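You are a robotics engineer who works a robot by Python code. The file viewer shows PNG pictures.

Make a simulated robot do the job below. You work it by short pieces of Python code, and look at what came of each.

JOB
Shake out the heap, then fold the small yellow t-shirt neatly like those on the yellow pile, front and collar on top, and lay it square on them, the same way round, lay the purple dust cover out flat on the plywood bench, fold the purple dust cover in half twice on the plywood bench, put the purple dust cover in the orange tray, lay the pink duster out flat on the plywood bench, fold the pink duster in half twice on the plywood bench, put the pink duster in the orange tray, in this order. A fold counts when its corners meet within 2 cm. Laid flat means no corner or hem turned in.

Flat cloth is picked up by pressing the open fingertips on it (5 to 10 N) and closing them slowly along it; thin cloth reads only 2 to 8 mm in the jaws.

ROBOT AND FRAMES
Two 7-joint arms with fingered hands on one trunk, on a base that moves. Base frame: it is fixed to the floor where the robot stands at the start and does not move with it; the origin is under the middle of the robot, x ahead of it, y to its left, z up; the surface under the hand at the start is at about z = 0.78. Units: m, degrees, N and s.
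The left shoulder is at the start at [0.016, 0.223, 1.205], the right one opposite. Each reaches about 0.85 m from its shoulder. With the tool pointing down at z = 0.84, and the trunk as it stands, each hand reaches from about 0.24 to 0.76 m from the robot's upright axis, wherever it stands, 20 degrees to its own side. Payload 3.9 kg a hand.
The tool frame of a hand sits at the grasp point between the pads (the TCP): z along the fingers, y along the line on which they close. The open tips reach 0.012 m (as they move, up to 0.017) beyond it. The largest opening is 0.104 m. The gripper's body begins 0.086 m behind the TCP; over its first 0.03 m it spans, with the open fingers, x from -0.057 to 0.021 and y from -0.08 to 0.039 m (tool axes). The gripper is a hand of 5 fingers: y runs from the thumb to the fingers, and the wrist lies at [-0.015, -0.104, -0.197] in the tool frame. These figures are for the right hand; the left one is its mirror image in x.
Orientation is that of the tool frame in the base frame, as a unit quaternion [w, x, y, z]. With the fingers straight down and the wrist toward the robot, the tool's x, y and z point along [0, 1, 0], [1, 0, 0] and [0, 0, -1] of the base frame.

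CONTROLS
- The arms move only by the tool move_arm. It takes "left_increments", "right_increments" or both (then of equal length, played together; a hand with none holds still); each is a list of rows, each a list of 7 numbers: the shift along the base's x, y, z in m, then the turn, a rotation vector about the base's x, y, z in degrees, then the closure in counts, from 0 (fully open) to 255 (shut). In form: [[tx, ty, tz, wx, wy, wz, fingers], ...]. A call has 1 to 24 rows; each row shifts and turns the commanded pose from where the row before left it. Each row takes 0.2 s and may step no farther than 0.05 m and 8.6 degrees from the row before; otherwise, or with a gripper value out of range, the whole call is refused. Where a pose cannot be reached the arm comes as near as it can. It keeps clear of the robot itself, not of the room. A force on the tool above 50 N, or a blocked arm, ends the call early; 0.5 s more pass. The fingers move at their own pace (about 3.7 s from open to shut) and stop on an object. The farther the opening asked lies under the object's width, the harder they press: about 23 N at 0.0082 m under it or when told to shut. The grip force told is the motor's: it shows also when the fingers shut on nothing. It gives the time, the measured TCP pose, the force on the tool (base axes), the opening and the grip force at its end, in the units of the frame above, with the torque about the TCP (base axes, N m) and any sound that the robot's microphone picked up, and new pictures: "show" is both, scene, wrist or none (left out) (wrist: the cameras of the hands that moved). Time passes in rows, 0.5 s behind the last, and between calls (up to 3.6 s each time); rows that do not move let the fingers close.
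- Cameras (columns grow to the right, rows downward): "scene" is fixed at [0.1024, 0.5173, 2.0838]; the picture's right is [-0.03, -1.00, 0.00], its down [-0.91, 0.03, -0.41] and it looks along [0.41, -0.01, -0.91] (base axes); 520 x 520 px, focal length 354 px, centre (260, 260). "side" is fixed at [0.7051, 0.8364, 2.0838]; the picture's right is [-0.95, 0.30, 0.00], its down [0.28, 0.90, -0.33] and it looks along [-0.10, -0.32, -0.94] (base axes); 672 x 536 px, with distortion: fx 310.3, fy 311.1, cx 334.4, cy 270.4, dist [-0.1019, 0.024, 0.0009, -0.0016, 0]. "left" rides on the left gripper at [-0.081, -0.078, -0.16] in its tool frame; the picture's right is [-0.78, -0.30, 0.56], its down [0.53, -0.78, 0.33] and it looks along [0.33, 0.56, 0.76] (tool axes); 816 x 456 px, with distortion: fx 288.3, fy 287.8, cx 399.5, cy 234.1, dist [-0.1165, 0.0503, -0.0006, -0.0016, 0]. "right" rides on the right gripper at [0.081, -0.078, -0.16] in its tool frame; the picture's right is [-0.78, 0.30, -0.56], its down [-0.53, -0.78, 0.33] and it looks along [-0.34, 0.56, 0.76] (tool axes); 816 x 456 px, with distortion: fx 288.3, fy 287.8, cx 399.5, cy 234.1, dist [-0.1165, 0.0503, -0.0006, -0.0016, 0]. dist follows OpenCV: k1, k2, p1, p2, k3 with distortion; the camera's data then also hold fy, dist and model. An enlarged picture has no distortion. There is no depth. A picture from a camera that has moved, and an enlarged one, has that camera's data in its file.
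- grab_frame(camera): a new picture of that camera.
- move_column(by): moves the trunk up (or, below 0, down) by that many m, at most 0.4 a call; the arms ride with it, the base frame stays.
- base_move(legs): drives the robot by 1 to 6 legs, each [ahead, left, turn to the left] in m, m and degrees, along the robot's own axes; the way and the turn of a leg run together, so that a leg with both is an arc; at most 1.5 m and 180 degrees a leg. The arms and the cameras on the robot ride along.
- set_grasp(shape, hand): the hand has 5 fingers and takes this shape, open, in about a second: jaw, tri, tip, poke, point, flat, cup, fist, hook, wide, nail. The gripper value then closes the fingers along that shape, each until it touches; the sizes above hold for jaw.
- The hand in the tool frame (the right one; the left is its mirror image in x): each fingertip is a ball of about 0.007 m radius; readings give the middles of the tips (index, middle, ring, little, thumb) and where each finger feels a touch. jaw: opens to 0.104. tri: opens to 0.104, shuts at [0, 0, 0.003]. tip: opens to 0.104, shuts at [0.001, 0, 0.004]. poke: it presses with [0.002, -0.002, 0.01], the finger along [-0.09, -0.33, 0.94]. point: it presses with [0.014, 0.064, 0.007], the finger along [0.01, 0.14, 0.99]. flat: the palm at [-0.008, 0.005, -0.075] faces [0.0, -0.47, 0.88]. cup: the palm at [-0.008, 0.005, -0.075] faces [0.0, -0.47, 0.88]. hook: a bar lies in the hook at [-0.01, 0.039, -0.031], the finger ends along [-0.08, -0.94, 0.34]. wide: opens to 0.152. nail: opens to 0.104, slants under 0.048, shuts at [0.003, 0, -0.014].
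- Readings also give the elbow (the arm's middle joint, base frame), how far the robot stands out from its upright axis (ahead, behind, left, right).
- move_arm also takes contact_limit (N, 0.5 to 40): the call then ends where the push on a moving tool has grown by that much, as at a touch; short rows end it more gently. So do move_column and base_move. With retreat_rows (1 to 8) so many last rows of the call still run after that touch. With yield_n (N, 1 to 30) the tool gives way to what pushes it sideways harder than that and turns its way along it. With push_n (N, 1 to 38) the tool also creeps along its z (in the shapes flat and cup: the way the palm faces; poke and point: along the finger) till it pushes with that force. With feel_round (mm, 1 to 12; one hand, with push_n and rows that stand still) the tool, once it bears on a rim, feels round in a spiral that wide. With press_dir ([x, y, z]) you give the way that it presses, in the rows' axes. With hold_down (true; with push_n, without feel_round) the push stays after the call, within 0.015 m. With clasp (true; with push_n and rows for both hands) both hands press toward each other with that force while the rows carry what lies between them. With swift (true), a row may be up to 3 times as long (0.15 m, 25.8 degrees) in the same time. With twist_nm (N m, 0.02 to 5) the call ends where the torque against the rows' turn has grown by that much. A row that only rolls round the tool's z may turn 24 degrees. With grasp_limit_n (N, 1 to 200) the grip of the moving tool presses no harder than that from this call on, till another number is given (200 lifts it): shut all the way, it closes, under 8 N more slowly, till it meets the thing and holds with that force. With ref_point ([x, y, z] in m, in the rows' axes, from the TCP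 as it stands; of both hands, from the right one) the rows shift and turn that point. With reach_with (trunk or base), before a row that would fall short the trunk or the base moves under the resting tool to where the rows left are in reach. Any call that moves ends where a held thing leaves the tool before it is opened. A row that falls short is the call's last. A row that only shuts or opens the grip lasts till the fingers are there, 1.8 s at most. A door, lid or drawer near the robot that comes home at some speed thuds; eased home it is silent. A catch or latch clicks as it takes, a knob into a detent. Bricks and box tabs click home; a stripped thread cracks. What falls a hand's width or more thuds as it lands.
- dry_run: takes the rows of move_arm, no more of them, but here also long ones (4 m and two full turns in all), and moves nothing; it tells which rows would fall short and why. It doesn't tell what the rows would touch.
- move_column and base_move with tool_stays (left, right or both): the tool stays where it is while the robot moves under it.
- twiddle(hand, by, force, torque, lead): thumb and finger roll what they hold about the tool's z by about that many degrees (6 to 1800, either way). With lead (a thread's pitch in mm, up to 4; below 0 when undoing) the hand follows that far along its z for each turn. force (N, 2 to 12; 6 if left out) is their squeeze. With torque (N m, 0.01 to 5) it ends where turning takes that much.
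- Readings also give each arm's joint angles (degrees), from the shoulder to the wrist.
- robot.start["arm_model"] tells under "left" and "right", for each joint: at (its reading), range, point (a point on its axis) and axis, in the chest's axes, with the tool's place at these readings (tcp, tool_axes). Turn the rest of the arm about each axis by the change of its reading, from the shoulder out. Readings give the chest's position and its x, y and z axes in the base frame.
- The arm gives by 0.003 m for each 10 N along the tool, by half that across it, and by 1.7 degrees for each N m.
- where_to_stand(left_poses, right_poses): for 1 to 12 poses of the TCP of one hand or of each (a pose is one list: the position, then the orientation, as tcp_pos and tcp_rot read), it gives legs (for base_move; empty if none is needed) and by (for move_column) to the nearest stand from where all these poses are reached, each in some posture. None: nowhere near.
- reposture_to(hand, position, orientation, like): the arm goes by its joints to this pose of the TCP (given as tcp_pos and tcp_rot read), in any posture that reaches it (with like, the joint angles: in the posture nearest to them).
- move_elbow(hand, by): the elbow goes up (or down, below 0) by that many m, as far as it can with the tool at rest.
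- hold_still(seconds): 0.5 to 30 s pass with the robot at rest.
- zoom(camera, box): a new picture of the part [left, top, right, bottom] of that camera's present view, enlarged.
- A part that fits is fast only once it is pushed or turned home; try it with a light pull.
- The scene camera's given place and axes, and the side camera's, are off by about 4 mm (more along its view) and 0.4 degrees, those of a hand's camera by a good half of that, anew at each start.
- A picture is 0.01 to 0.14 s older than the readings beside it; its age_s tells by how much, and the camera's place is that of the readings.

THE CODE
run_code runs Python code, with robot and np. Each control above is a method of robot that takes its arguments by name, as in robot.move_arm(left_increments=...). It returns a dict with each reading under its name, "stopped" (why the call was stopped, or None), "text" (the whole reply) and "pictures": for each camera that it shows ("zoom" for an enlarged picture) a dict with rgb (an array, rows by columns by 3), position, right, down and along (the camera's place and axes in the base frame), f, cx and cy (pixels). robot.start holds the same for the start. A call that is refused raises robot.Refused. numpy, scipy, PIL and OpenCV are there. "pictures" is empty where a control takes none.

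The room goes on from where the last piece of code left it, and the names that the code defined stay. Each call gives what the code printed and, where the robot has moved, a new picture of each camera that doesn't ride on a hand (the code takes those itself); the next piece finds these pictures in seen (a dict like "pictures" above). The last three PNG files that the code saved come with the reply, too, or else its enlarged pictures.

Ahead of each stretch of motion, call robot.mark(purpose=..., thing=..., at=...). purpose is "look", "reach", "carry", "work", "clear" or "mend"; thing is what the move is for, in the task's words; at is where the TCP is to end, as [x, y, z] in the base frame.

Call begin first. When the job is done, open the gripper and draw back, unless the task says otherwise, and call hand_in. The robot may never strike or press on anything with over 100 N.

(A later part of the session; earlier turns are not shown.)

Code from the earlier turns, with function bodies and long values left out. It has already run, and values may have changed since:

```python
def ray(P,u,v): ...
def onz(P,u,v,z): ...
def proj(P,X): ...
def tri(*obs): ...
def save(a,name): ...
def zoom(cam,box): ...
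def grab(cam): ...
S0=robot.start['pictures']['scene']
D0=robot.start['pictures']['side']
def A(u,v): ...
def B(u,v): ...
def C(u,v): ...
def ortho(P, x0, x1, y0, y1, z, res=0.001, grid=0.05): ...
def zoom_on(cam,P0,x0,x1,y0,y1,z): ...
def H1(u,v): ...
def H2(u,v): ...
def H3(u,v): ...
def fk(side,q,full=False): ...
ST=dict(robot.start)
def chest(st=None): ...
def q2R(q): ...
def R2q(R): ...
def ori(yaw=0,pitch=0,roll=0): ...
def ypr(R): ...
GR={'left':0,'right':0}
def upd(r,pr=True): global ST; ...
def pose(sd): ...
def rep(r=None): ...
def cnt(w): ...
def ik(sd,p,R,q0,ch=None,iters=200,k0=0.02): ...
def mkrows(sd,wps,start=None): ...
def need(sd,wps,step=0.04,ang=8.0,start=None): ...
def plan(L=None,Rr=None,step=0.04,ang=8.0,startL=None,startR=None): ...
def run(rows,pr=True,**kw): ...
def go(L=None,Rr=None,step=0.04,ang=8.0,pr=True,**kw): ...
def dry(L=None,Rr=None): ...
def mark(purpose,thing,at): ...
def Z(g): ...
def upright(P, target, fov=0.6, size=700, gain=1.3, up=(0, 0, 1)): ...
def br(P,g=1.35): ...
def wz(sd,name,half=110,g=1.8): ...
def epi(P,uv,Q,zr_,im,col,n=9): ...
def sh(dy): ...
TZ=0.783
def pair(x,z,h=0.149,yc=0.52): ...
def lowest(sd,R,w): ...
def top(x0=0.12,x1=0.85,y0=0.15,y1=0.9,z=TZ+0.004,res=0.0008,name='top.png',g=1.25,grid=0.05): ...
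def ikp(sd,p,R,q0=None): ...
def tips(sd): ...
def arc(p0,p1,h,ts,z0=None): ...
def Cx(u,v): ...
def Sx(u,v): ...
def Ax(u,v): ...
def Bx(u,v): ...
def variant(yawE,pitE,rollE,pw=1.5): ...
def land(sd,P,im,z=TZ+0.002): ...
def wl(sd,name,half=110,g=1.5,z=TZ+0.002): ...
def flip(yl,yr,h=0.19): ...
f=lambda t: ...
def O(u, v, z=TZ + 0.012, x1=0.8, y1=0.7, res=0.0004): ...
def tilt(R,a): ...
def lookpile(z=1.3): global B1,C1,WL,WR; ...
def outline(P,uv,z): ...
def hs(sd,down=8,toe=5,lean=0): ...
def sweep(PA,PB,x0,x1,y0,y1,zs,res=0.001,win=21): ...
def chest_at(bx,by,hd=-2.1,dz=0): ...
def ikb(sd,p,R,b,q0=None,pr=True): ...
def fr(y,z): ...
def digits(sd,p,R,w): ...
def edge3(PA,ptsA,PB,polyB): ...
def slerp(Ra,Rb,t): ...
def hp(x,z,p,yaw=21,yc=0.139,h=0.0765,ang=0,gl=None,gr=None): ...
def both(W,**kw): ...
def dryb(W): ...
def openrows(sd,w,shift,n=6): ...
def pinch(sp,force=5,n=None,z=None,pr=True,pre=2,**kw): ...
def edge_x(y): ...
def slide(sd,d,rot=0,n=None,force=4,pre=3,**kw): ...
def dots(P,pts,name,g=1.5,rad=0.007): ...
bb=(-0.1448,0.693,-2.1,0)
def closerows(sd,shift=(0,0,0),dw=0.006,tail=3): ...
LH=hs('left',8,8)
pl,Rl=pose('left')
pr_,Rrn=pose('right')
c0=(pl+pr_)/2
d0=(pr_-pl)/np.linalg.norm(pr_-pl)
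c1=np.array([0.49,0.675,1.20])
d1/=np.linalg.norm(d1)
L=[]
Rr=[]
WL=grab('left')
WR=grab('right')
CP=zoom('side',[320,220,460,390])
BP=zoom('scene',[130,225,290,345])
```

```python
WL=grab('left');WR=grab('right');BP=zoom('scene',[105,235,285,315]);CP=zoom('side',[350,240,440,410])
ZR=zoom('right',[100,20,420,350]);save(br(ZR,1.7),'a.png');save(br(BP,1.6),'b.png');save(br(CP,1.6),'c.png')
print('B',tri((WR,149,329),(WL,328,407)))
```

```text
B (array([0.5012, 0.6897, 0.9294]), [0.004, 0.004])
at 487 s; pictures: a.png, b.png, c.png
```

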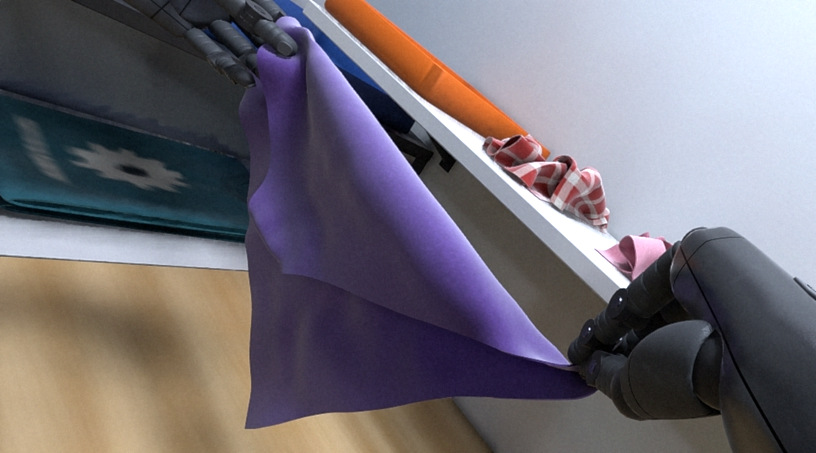

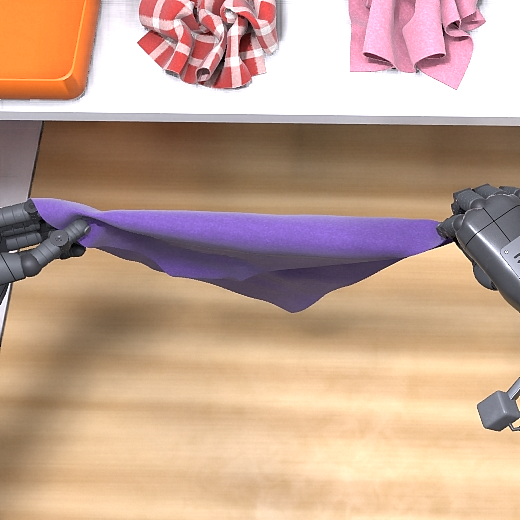

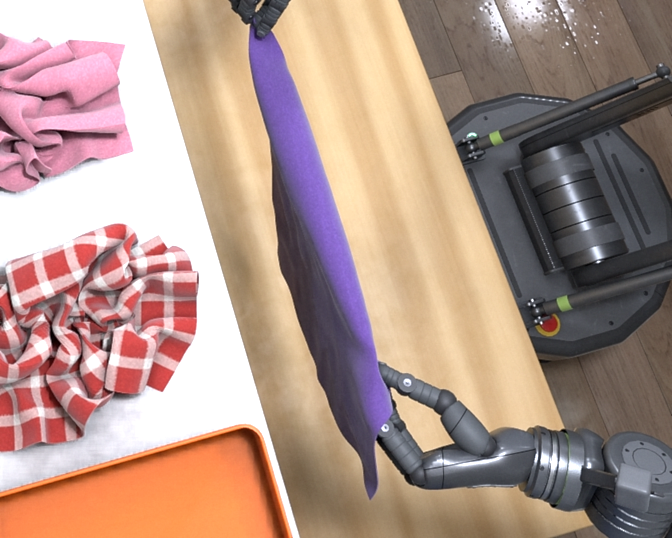

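```python
k1=tri((ZR,248,205),(BP,167,273));k2=tri((ZR,283,272),(BP,243,279));B_=tri((ZR,246,428),(BP,296,313));print(k1,k2,B_)
A_=pose('right')[0];E_=pose('left')[0]
print('A-k2',np.linalg.norm(A_-k2[0]),'k2-k1',np.linalg.norm(k1[0]-k2[0]),'k1-E',np.linalg.norm(k1[0]-E_),'A-B',np.linalg.norm(A_-B_[0]))
z=zoom('right',[135,120,235,240]);save(br(z,2.4),'a.png')
z=zoom('scene',[150,268,215,300]);save(br(z,2.0),'b.png')
z=zoom('left',[310,310,440,420]);save(br(z,2.0),'c.png')
```

```text
(array([0.493 , 0.7991, 1.0805]), [0.0006, 0.0006]) (array([0.4859, 0.7204, 1.0749]), [0.0006, 0.0006]) (array([0.4939, 0.6835, 0.9374]), [0.0002, 0.0002])
A-k2 0.25424570057076645 k2-k1 0.07919507190893134 k1-E 0.13117875471970694 A-B 0.3212805145680778
at 487 s; pictures: a.png, b.png, c.png
```

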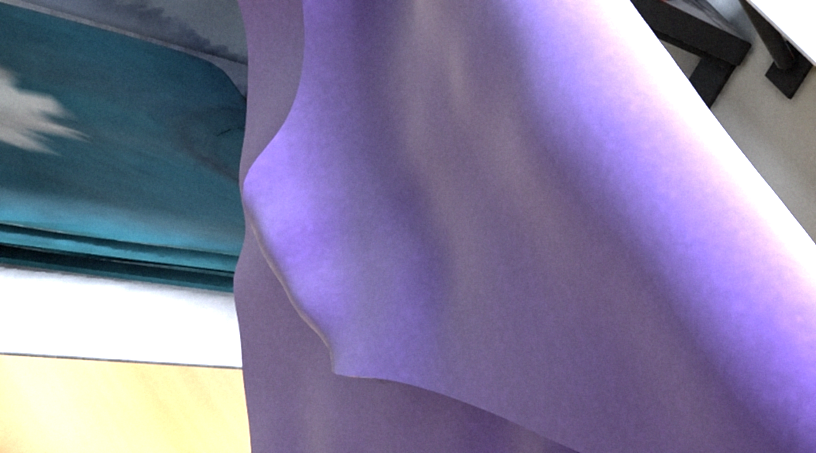

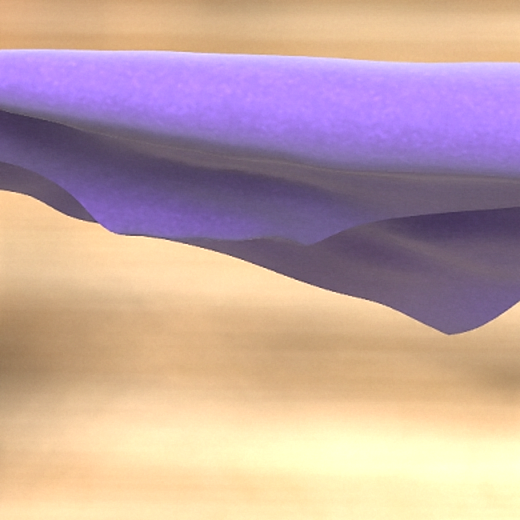

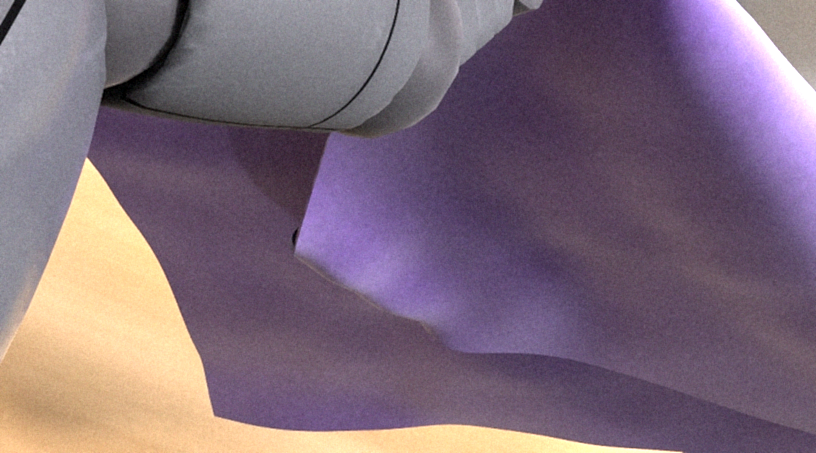

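```python
def ln(x,z,p,yw,toe,down,zr=None,yc=0.676,h=0.176):
    a=np.radians(-2.3);e=np.array([-np.sin(a),np.cos(a),0]);c=np.array([x,yc,z]);pr_=c-e*h
    if zr is not None: pr_[2]=zr
    return (c+e*h,hs('left',down,toe),None),(pr_,ori(yw,p),None)
W=[ln(0.50,1.12,38,35,10,10),ln(0.49,1.04,36,35,10,12),ln(0.42,0.99,34,36,12,14),ln(0.30,0.94,32,40,16,18),ln(0.20,0.905,32,44,22,20),ln(0.165,0.885,32,45,24,20),ln(0.19,0.862,32,44,22,20),ln(0.25,0.838,30,42,20,22,zr=0.825)]
dryb(W)
print(lowest('left',W[-1][0][1],0.0),lowest('left',W[-1][0][1],0.04))
q=ST['left_joint angles']
for w in W: q=ikb('left',w[0][0],w[0][1],bb,q0=q)
```

```text
every row is in reach
(-0.051, 0.005) (-0.053, 0.005)
l [0.507 0.852 1.12 ] [86, 55, -94, 87, 118, -1, 64] err 0.0 0.0 el [0.09 1.16 1.18] wr [0.35 1.01 1.14]
l [0.497 0.852 1.04 ] [61, 52, -69, 86, 98, -6, 69] err 0.0 0.0 el [0.07 1.15 1.1 ] wr [0.34 1.01 1.06]
l [0.427 0.852 0.99 ] [60, 60, -81, 97, 104, 5, 65] err 0.0 0.0 el [0.04 1.18 1.11] wr [0.27 1.01 1.02]
l [0.307 0.852 0.94 ] [44, 71, -78, 113, 101, 10, 61] err 0.0 0.0 el [-0.03  1.21  1.12] wr [0.17 1.02 0.98]
l [0.207 0.852 0.905] [27, 78, -74, 121, 74, 15, 79] err 0.0 0.0 el [-0.07  1.23  1.13] wr [0.09 1.03 0.95]
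l [0.172 0.852 0.885] [19, 78, -72, 120, 65, 19, 82] err 0.0 0.0 el [-0.08  1.23  1.12] wr [0.06 1.04 0.93]
l [0.197 0.852 0.862] [16, 73, -68, 115, 64, 18, 84] err 0.0 0.0 el [-0.08  1.22  1.1 ] wr [0.08 1.03 0.91]
l [0.257 0.852 0.838] [26, 66, -72, 104, 57, 13, 95] err 0.0 0.0 el [-0.04  1.2   1.07] wr [0.13 1.03 0.89]
at 487 s; pictures: scene, side
```

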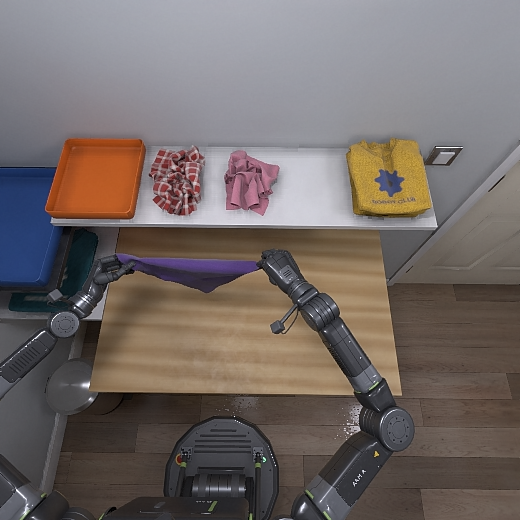

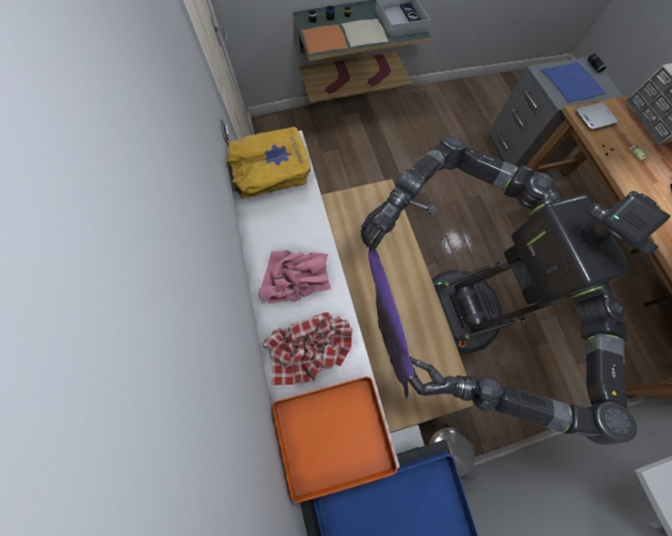

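```python
mark('mend','purple dust cover',[0.257,0.852,0.842])
r=both(W[:6],step=0.028)
WL=grab('left');WR=grab('right')
save(np.vstack([br(WL,1.5),br(WR,1.5)]),'c.png')
ZR=zoom('right',[60,20,330,260]);save(br(ZR,1.9),'a.png')
P=top(0.05,0.65,0.40,1.0,z=TZ+0.002,name='b.png')
```

```text
| left joints allow a turn about the tool's z of: [190.0, -10.0]
  | right joints allow a turn about the tool's z of: [50.0, -10.0]
  L [0.1718 0.8516 0.8855] ypr [  5. -17. -80.] F [-0.3, 0.0, -0.5] w 0.0 g 23.2 q [-28, 54, -8, 120, 115, -18, 19] el [-0.192, 1.181, 1.022]
  R [0.1579 0.4997 0.8847] ypr [45. 32. -0.] F [0.1, -1.1, -0.8] w 0.0 g 22.9 q [-21, 74, -20, 132, 15, -3, 33] el [-0.172, 0.157, 1.106]
  t 492.8 base [-0.1448, 0.693, -2.1] chest [-0.174, 0.6936, 1.2026]
at 493 s; pictures: scene, side, c.png, a.png, b.png
```

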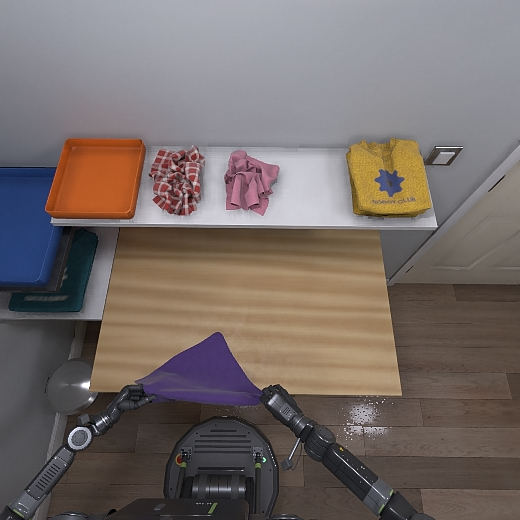

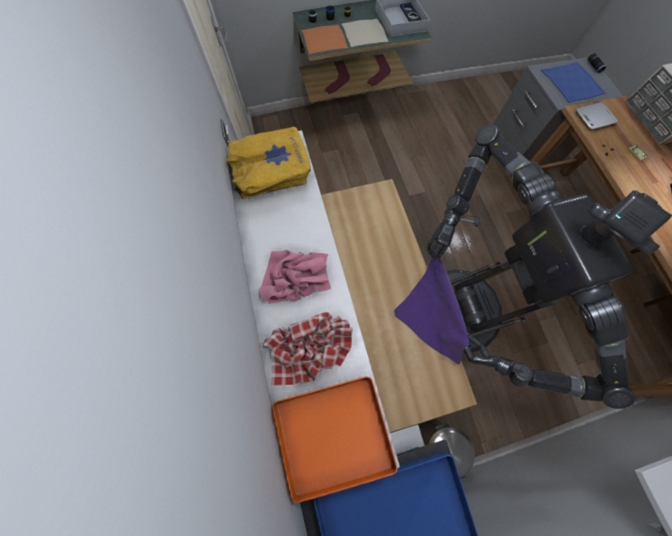

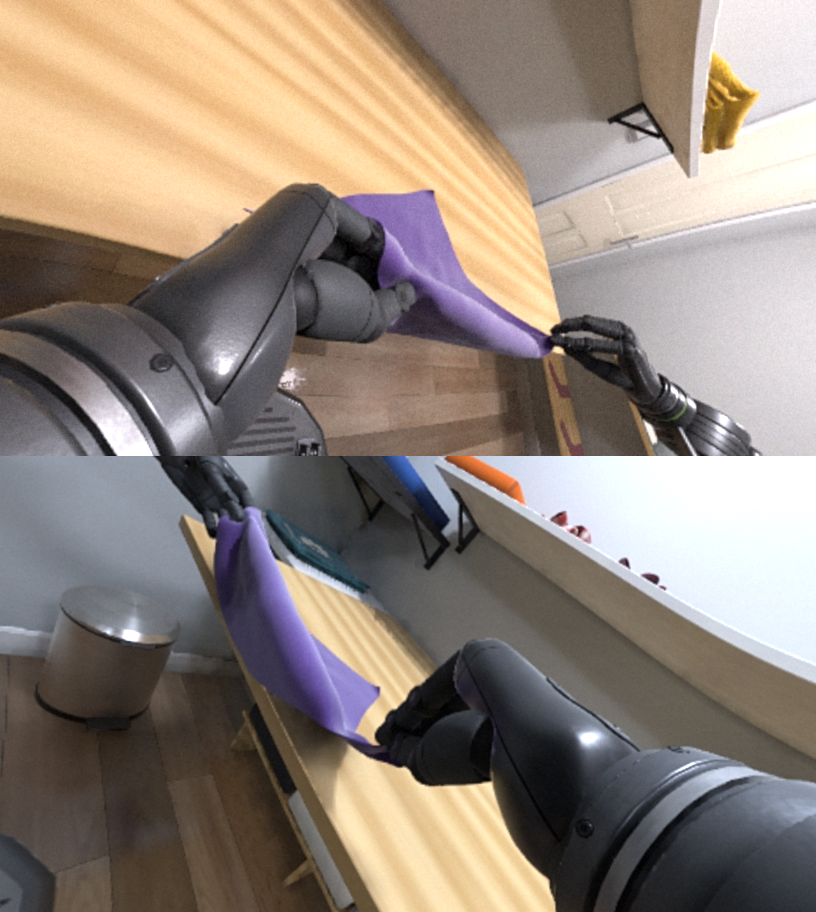

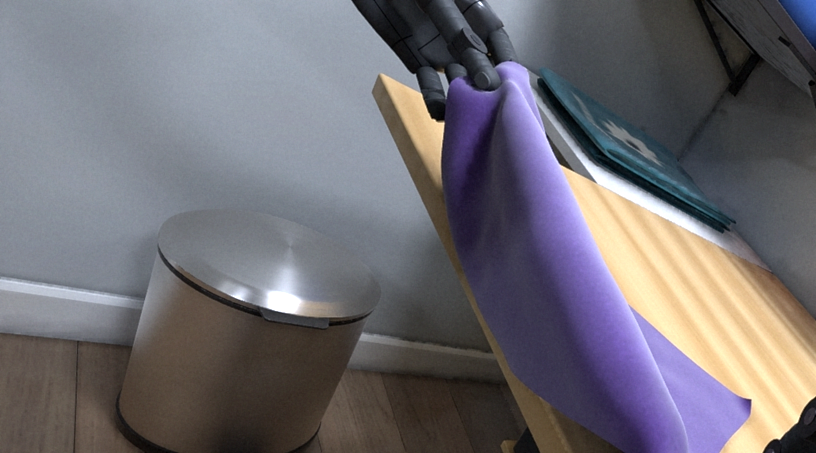

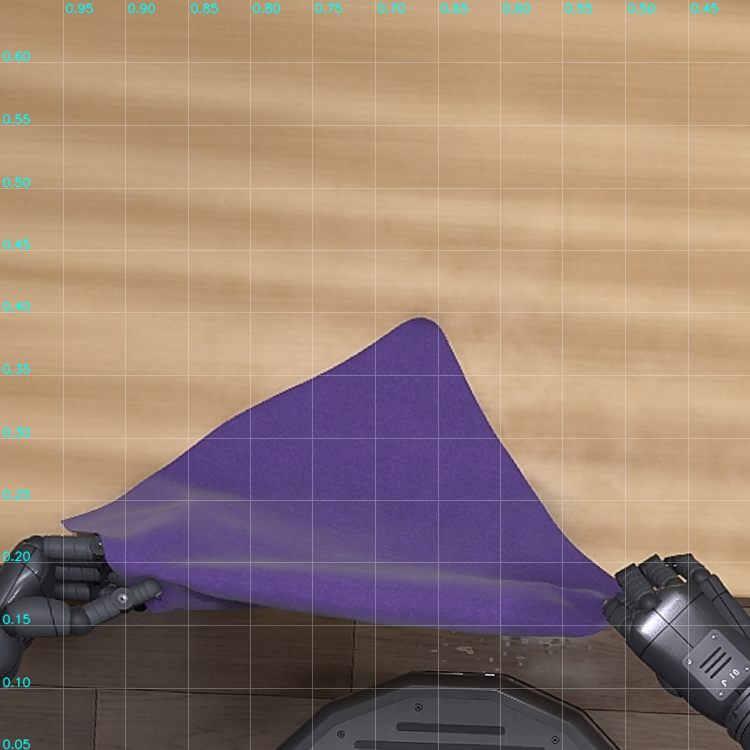

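```python
W2=[ln(0.135,0.905,32,48,26,20),ln(0.135,0.885,32,48,26,20)]
dryb(W2)
r=both(W2,step=0.015)
ZR=zoom('right',[60,20,330,260]);save(br(ZR,1.9),'a.png')
ZL=zoom('left',[300,230,580,420]);save(br(ZL,1.9),'c.png')
P=top(0.05,0.65,0.40,1.0,z=TZ+0.002,name='b.png')
```

```text
every row is in reach
  | left joints allow a turn about the tool's z of: [190.0, -20.0]
  | right joints allow a turn about the tool's z of: [40.0, -200.0]
  L [0.1429 0.8529 0.8853] ypr [  4. -18. -80.] F [-0.5, 0.2, -0.3] w 0.0 g 23.2 q [-35, 51, -3, 122, 117, -22, 14] el [-0.22, 1.174, 1.025]
  R [0.1275 0.5008 0.8858] ypr [48. 32.  0.] F [0.3, -0.4, -0.2] w 0.0 g 23.5 q [-35, 76, -10, 134, 14, 1, 33] el [-0.185, 0.154, 1.124]
  t 498.0 base [-0.1448, 0.693, -2.1] chest [-0.1745, 0.6937, 1.2026]
at 498 s; pictures: scene, side, a.png, c.png, b.png
```

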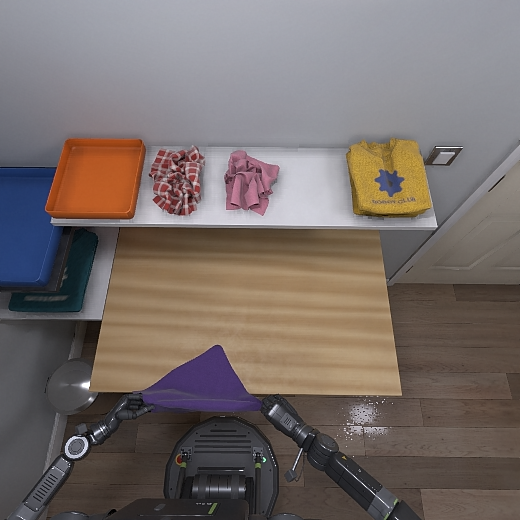

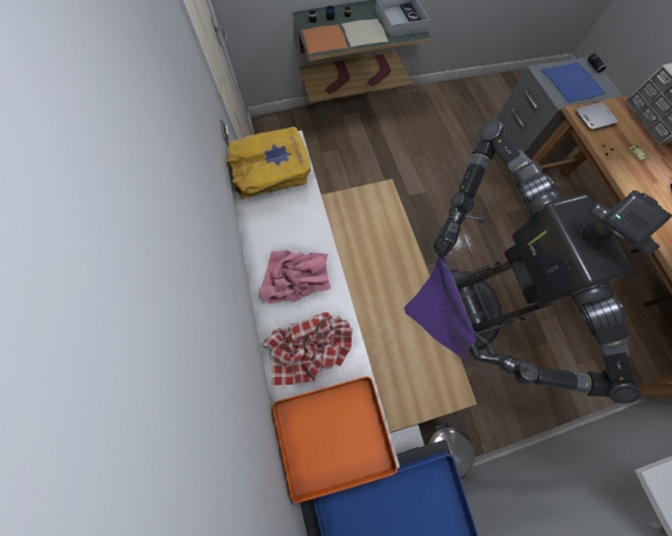

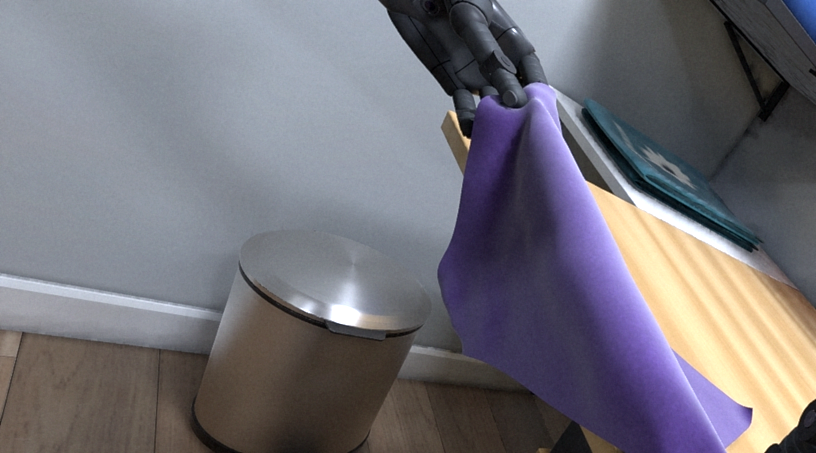

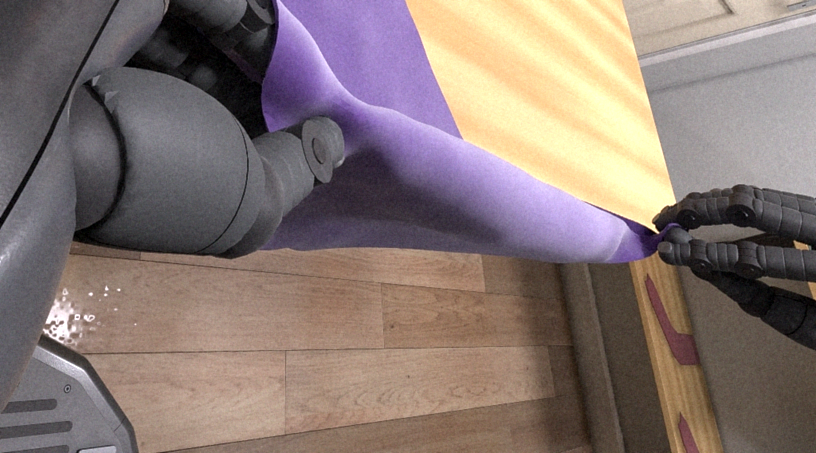

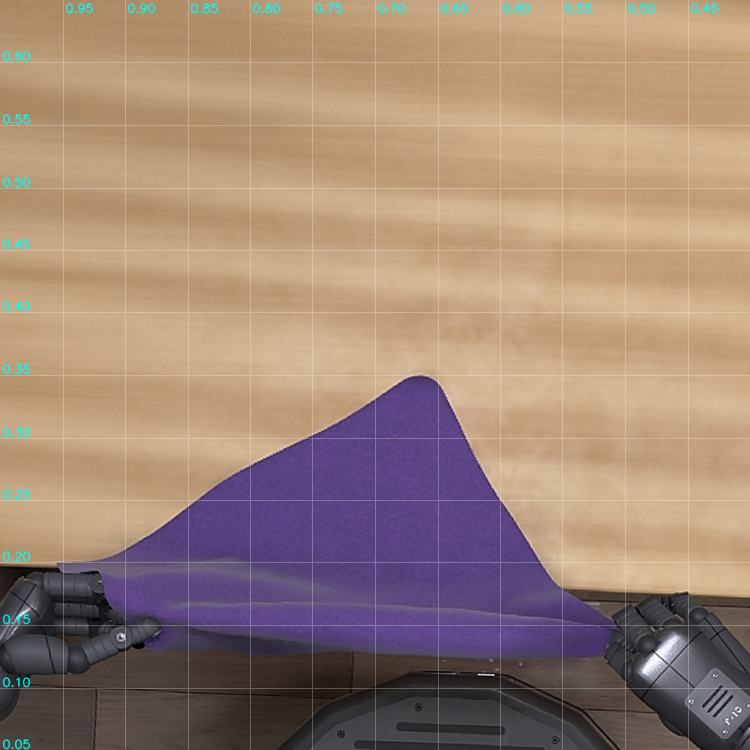

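```python
rep()
```

```text
  L [0.1429 0.8529 0.8853] ypr [  4. -18. -80.] F [-0.5, 0.2, -0.3] w 0.0 g 23.2 q [-35, 51, -3, 122, 117, -22, 14] el [-0.22, 1.174, 1.025]
  R [0.1275 0.5008 0.8858] ypr [48. 32.  0.] F [0.3, -0.4, -0.2] w 0.0 g 23.5 q [-35, 76, -10, 134, 14, 1, 33] el [-0.185, 0.154, 1.124]
  t 498.0 base [-0.1448, 0.693, -2.1] chest [-0.1745, 0.6937, 1.2026]
at 498 s; pictures: none, as the robot has not moved
```

```python
P=top(0.05,0.85,0.35,1.05,name='top.png')
z1=zoom_on('side',D0,0.05,0.6,0.4,1.0,0.8);save(br(z1,1.3),'side.png')
g=grab('left');save(br(g,1.5),'l.png')
```

```text
at 499 s; pictures: top.png, side.png, l.png
```

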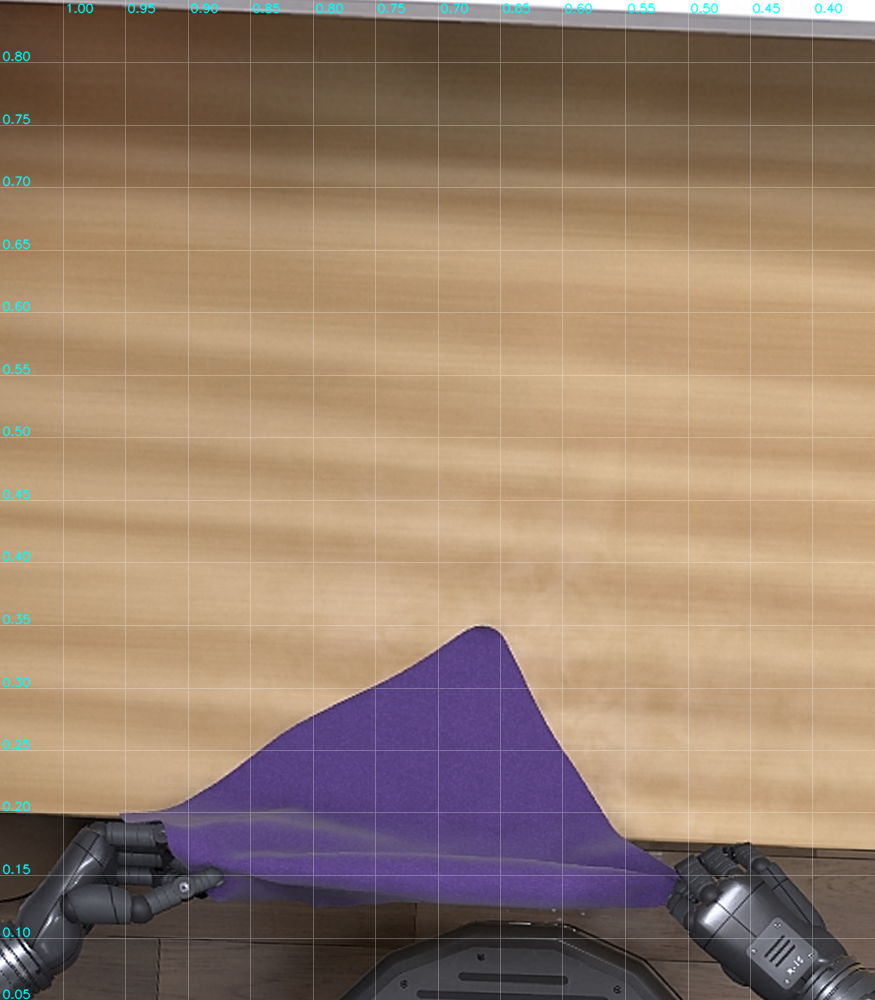

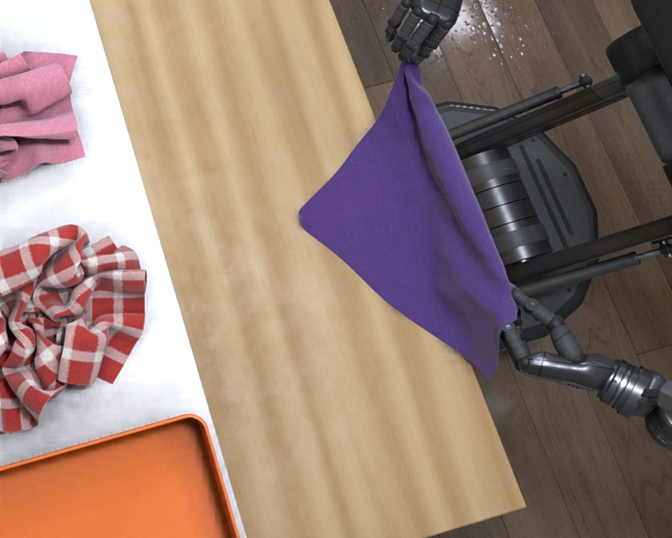

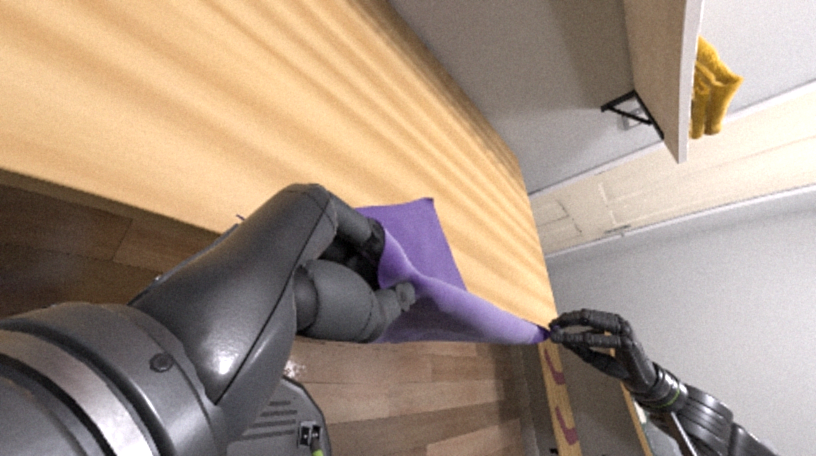

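```python
W=[ln(0.19,0.862,32,44,22,20), ln(0.25,0.842,30,42,20,22,zr=0.825)]
dryb(W)
mark('mend','purple dust cover',W[-1][0][0])
r=both(W,step=0.02)
P=top(0.05,0.55,0.42,1.05,name='top.png',res=0.0006)
z1=zoom_on('side',D0,0.05,0.5,0.45,1.0,0.8);save(br(z1,1.3),'side.png')
g=grab('right');save(br(g,1.5),'r.png')
```

```text
every row is in reach
  | left joints allow a turn about the tool's z of: [170.0, 0.0]
  | right joints allow a turn about the tool's z of: [110.0, -260.0]
  L [0.2565 0.8512 0.8414] ypr [ 10. -19. -79.] F [-0.3, -0.1, -0.6] w 0.0 g 23.4 q [-6, 50, -23, 105, 109, -18, 27] el [-0.126, 1.16, 0.984]
  R [0.2439 0.4994 0.8241] ypr [42. 30.  0.] F [0.1, 0.2, -0.6] w 0.0 g 22.5 q [17, 65, -54, 114, 20, -4, 32] el [-0.099, 0.178, 1.057]
  t 501.4 base [-0.1448, 0.693, -2.1] chest [-0.1733, 0.6937, 1.203]
at 501 s; pictures: scene, side, top.png, side.png, r.png
```

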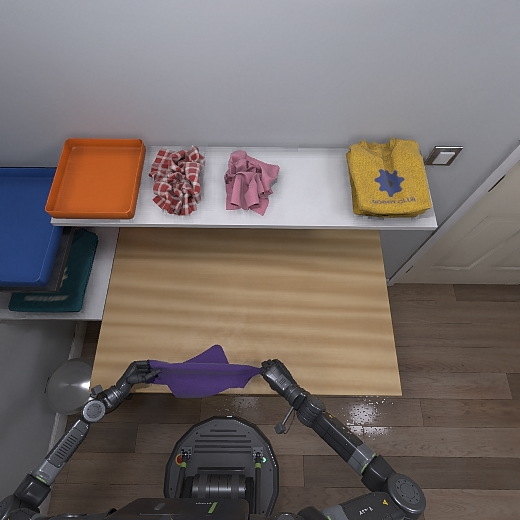

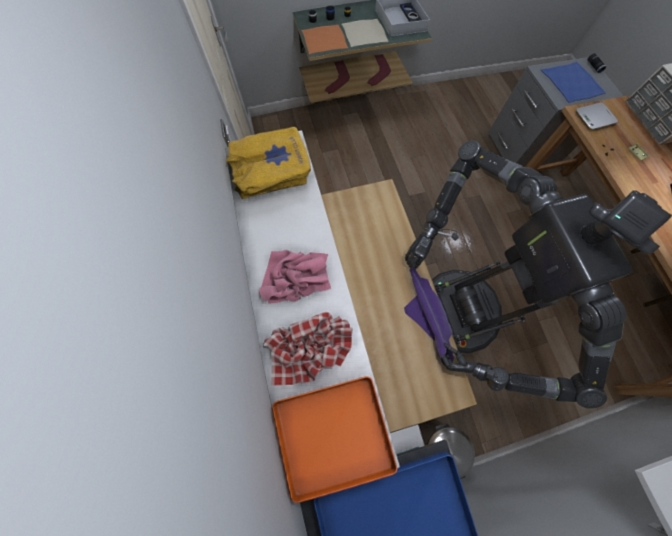

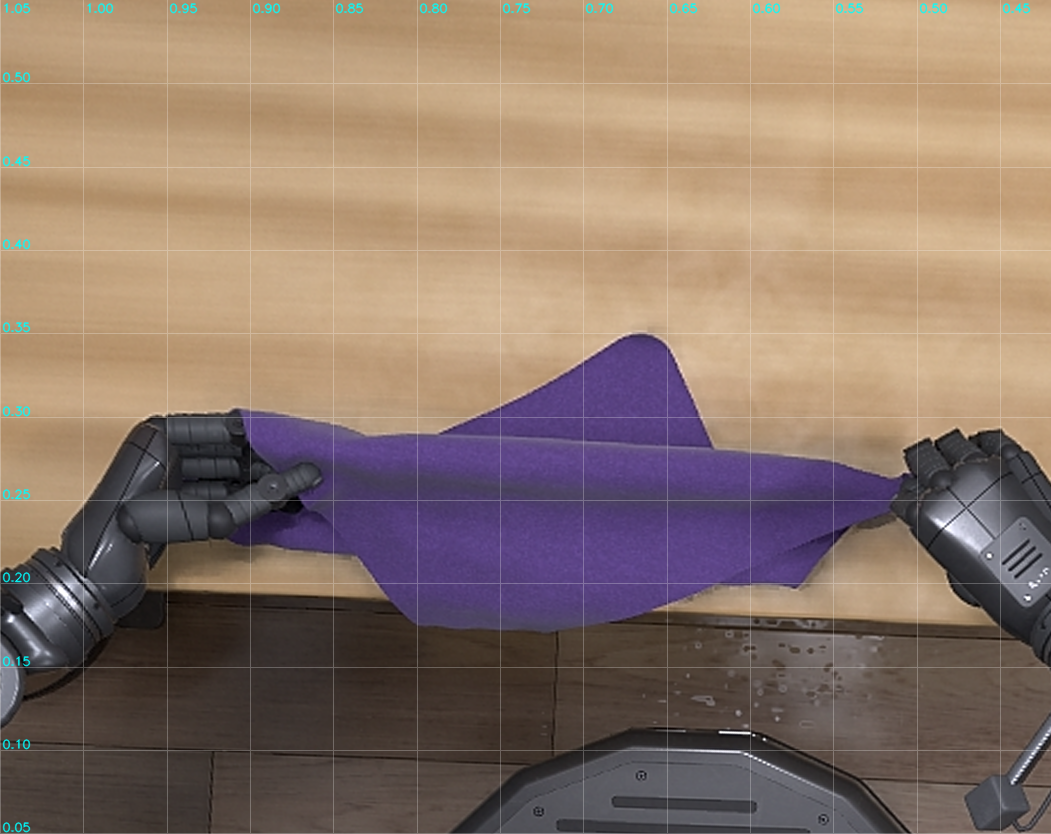

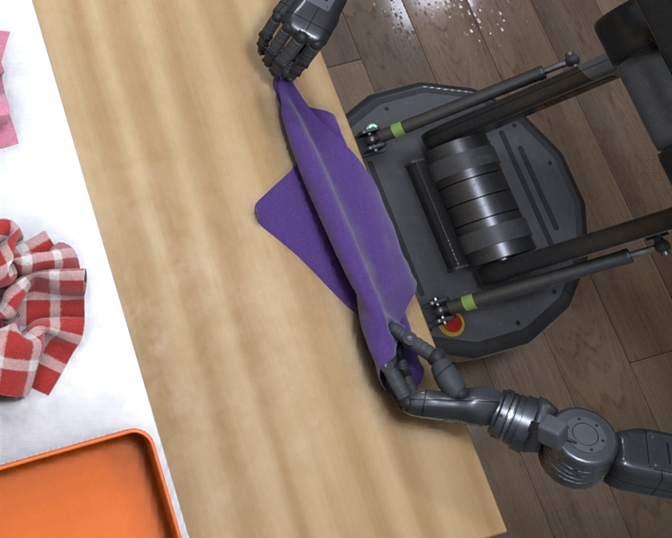

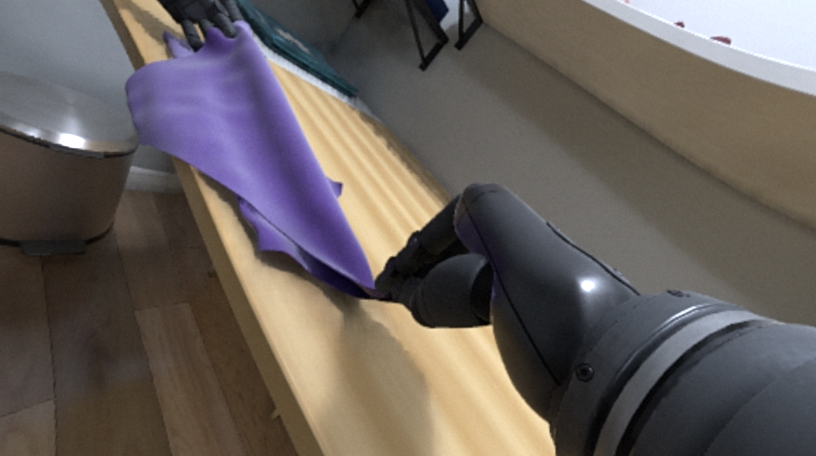

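```python
z_=zoom('right',[90,10,300,200]);save(br(z_,1.5),'r.png');ZR=z_
z2=zoom('left',[200,100,620,400]);save(br(z2,1.6),'l.png')
```

```text
at 501 s; pictures: r.png, l.png
```

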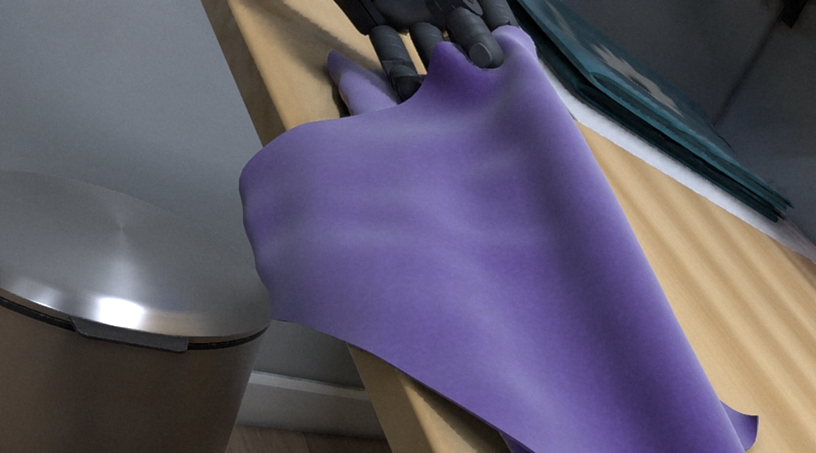

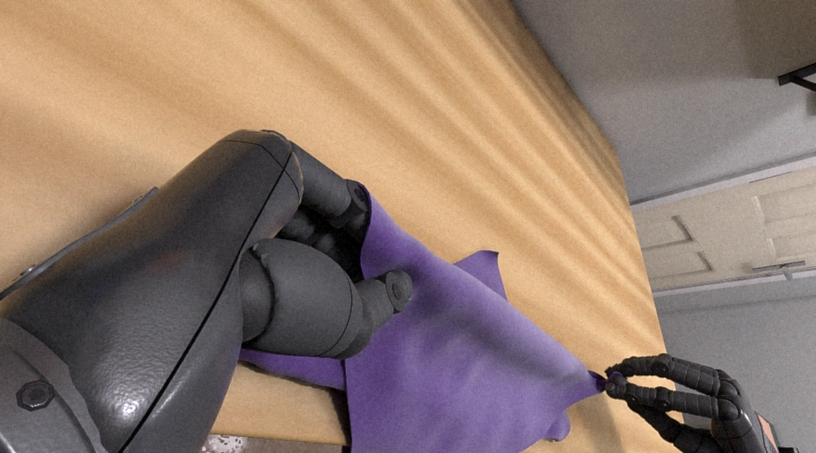

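```python
Ps=zoom_on('scene',S0,0.1,0.3,0.65,0.9,0.79)
for (u,v),(x,y) in (((243,172),(0.175,0.803)),((272,318),(0.171,0.725))):
    uv=proj(Ps,np.array([[x,y,TZ+0.004]]))[0]
    print(tri((ZR,u,v),(Ps,*uv)))
print(edge_x(0.765)-0.009)
print(tips('left'))
digits('left',pose('left')[0],pose('left')[1],0.04)
Rp=ori(-14,58)
digits('left',[0.176,0.762,0.786],Rp,0.036)
```

```text
(array([0.1768, 0.8091, 0.7593]), [0.0002, 0.0002])
(array([0.1732, 0.732 , 0.7435]), [0.0002, 0.0002])
0.18253738317757007
[[0.2675 0.8485 0.8419]
 [0.2522 0.8502 0.8293]
 [0.2466 0.8536 0.8157]
 [0.2421 0.8687 0.8035]
 [0.2554 0.8499 0.8429]]
   idx [0.284 0.851 0.837]   mid [0.278 0.853 0.822]   ring [0.272 0.859 0.807]   lit [0.265 0.875 0.795]   th [0.232 0.844 0.85 ]   ringPIP [0.282 0.901 0.805]   litPIP [0.273 0.913 0.794]   thIP [0.211 0.865 0.86 ]   thB [0.194 0.89  0.87 ]   wrist [0.133 1.029 0.896]   cam [0.195 0.985 0.97 ]
   idx [0.191 0.752 0.805]   mid [0.195 0.769 0.805]   ring [0.196 0.786 0.807]   lit [0.188 0.803 0.815]   th [0.166 0.765 0.763]   ringPIP [0.173 0.795 0.844]   litPIP [0.167 0.812 0.846]   thIP [0.135 0.772 0.759]   thB [0.103 0.78  0.761]   wrist [-0.036  0.83   0.802]   cam [-0.015  0.726  0.805]
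at 501 s; pictures: 786_zoom.png
```

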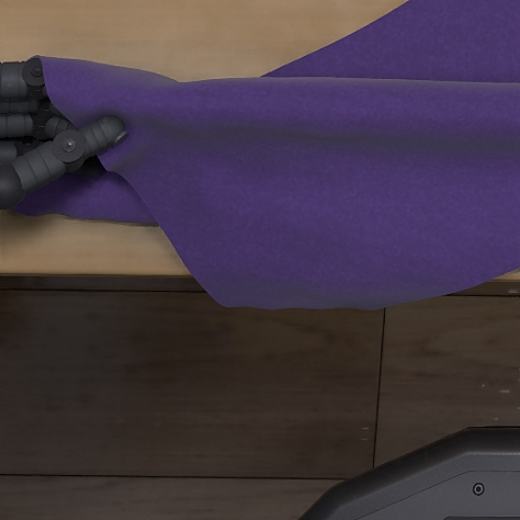

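```python
W=[ln(0.272,0.838,30,42,20,22,zr=0.820)]
mark('mend','purple dust cover',W[-1][0][0])
r=both(W,step=0.012)
ZR=zoom('right',[60,10,290,220]);save(br(ZR,1.5),'r.png')
Ps=zoom_on('scene',S0,0.1,0.3,0.65,0.9,0.79);save(br(Ps,1.5),'s.png')
Pd=zoom_on('side',D0,0.1,0.3,0.65,0.9,0.79);save(br(Pd,1.5),'d.png')
```

```text
| left joints allow a turn about the tool's z of: [130.0, 0.0]
  | right joints allow a turn about the tool's z of: [110.0, -270.0]
  L [0.279  0.8515 0.8382] ypr [ 10. -20. -79.] F [-0.5, 0.0, -0.8] w 0.0 g 23.0 q [-1, 49, -26, 101, 108, -19, 29] el [-0.107, 1.155, 0.979]
  R [0.2651 0.5003 0.82  ] ypr [42. 30. -0.] F [0.2, -0.1, -0.3] w 0.0 g 22.8 q [24, 63, -60, 110, 21, -3, 32] el [-0.078, 0.182, 1.056]
  t 502.5 base [-0.1448, 0.693, -2.1] chest [-0.1733, 0.6937, 1.203]
at 502 s; pictures: scene, side, r.png, s.png, d.png
```

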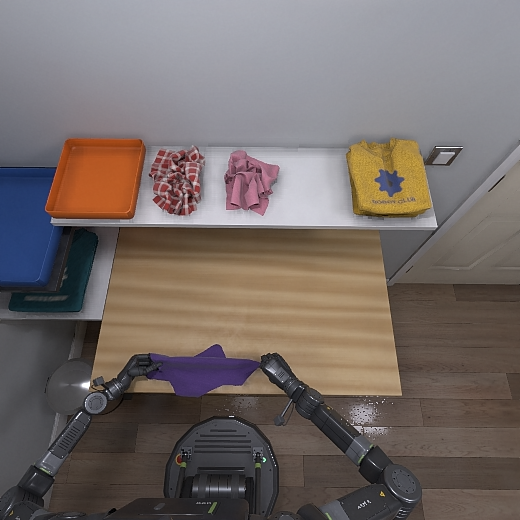

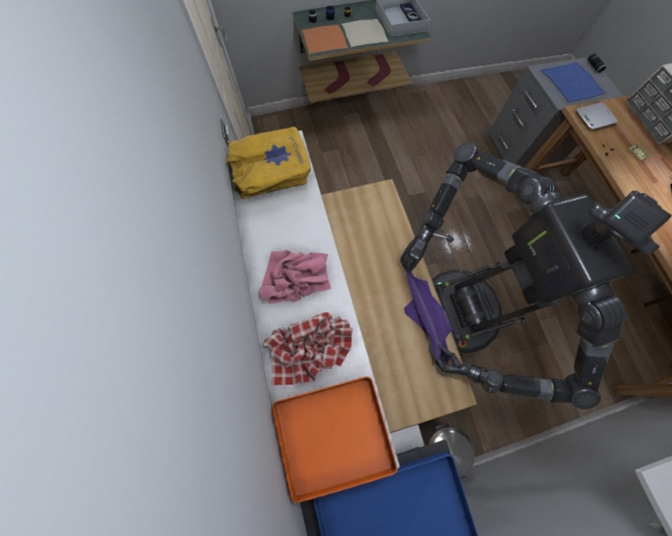

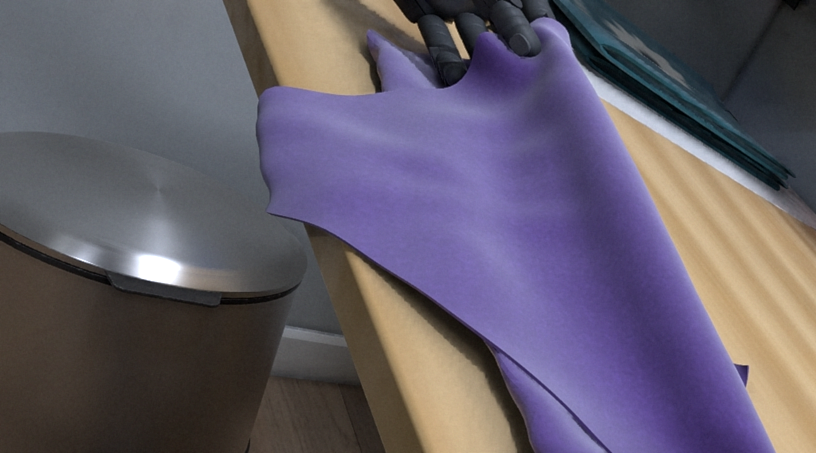

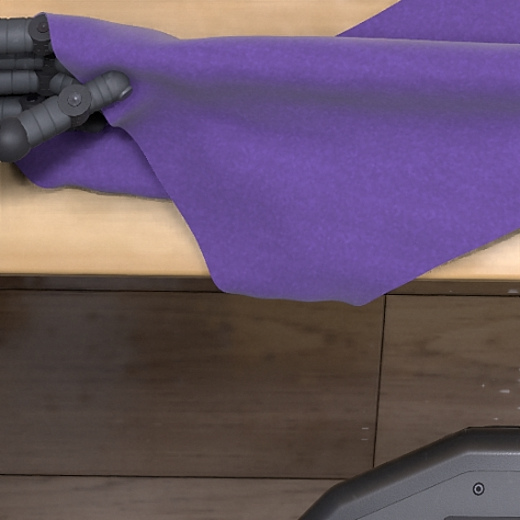

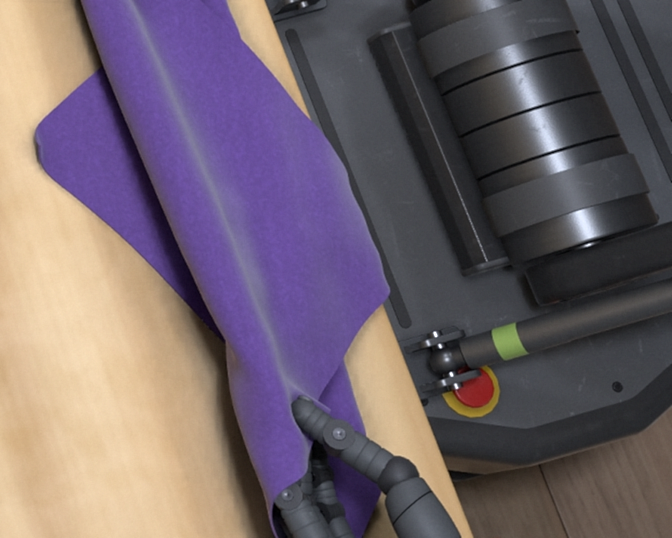

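```python
print(tri((ZR,260,97),(Ps,218,290)));print(tri((ZR,267,211),(Ps,361,305)));print(tri((ZR,260,150),(Ps,280,298)))
print(tri((ZR,260,97),(Pd,388,295)))
pl,Rl=pose('left')
W=[(pl+[-0.005,0.075,0.012],None,None),([0.20,0.915,0.865],slerp(Rl,ori(-25,55),0.5),None),([0.13,0.82,0.81],ori(-18,58),None),([0.14,0.772,0.785],ori(-12,58),None)]
dry(W,None)
```

```text
(array([0.1829, 0.8051, 0.7736]), [0.0005, 0.0005])
(array([0.1735, 0.731 , 0.7658]), [0.0006, 0.0006])
(array([0.1785, 0.7736, 0.7667]), [0.0003, 0.0003])
(array([0.1773, 0.8045, 0.7765]), [0.0052, 0.0052])
left hand would fall short: row 3, 4 (row 3: the arm would meet the robot's body; short by 0.012 m and 5.0 degrees; another posture of the arm reaches the last pose; with reach_with the robot looks for a place from which the rows are in reach)
at 502 s; pictures: scene, side
```

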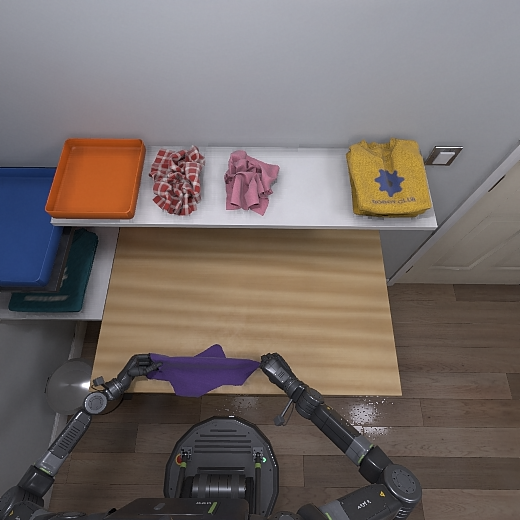

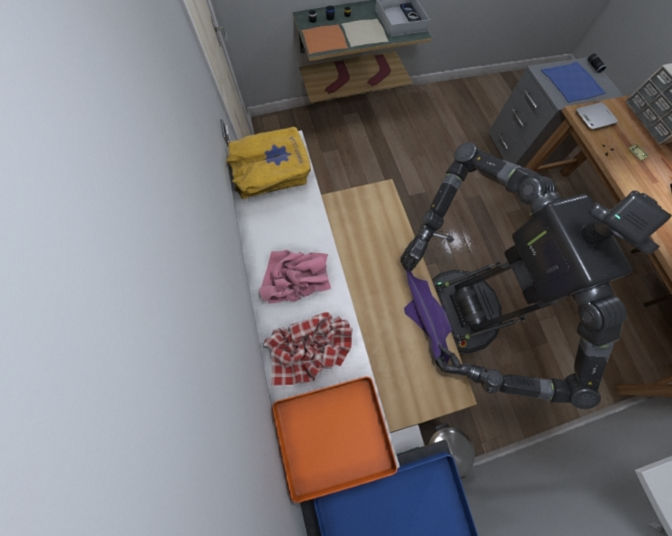

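```python
for yw,pt in ((-30,58),(-38,58),(-30,50)):
    W=[(pl+[-0.005,0.075,0.012],None,None),([0.20,0.915,0.865],slerp(Rl,ori(yw,pt),0.5),None),([0.135,0.83,0.81],ori(yw-4,pt),None),([0.15,0.785,0.783],ori(yw,pt),None),([0.18,0.762,0.783],ori(yw,pt),None)]
    print(yw,pt);dry(W,None);digits('left',[0.18,0.762,0.783],ori(yw,pt),0.036)
```

```text
-30 58
every row is in reach
   idx [0.191 0.748 0.802]   mid [0.2   0.763 0.802]   ring [0.205 0.78  0.804]   lit [0.203 0.799 0.812]   th [0.171 0.767 0.76 ]   ringPIP [0.186 0.794 0.841]   litPIP [0.185 0.812 0.843]   thIP [0.143 0.783 0.756]   thB [0.115 0.799 0.758]   wrist [-0.005  0.886  0.799]   cam [-0.014  0.78   0.802]
-38 58
every row is in reach
   idx [0.189 0.747 0.802]   mid [0.2   0.76  0.802]   ring [0.208 0.776 0.804]   lit [0.208 0.795 0.812]   th [0.172 0.769 0.76 ]   ringPIP [0.19  0.793 0.841]   litPIP [0.192 0.811 0.843]   thIP [0.147 0.788 0.756]   thB [0.121 0.808 0.758]   wrist [0.014 0.911 0.799]   cam [-0.009  0.807  0.802]
-30 50
every row is in reach
   idx [0.194 0.747 0.8  ]   mid [0.202 0.762 0.8  ]   ring [0.208 0.778 0.802]   lit [0.206 0.797 0.811]   th [0.168 0.769 0.762]   ringPIP [0.193 0.79  0.842]   litPIP [0.192 0.808 0.846]   thIP [0.14  0.785 0.763]   thB [0.113 0.801 0.768]   wrist [-0.001  0.884  0.83 ]   cam [-0.01   0.778  0.826]
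at 502 s; pictures: scene, side
```

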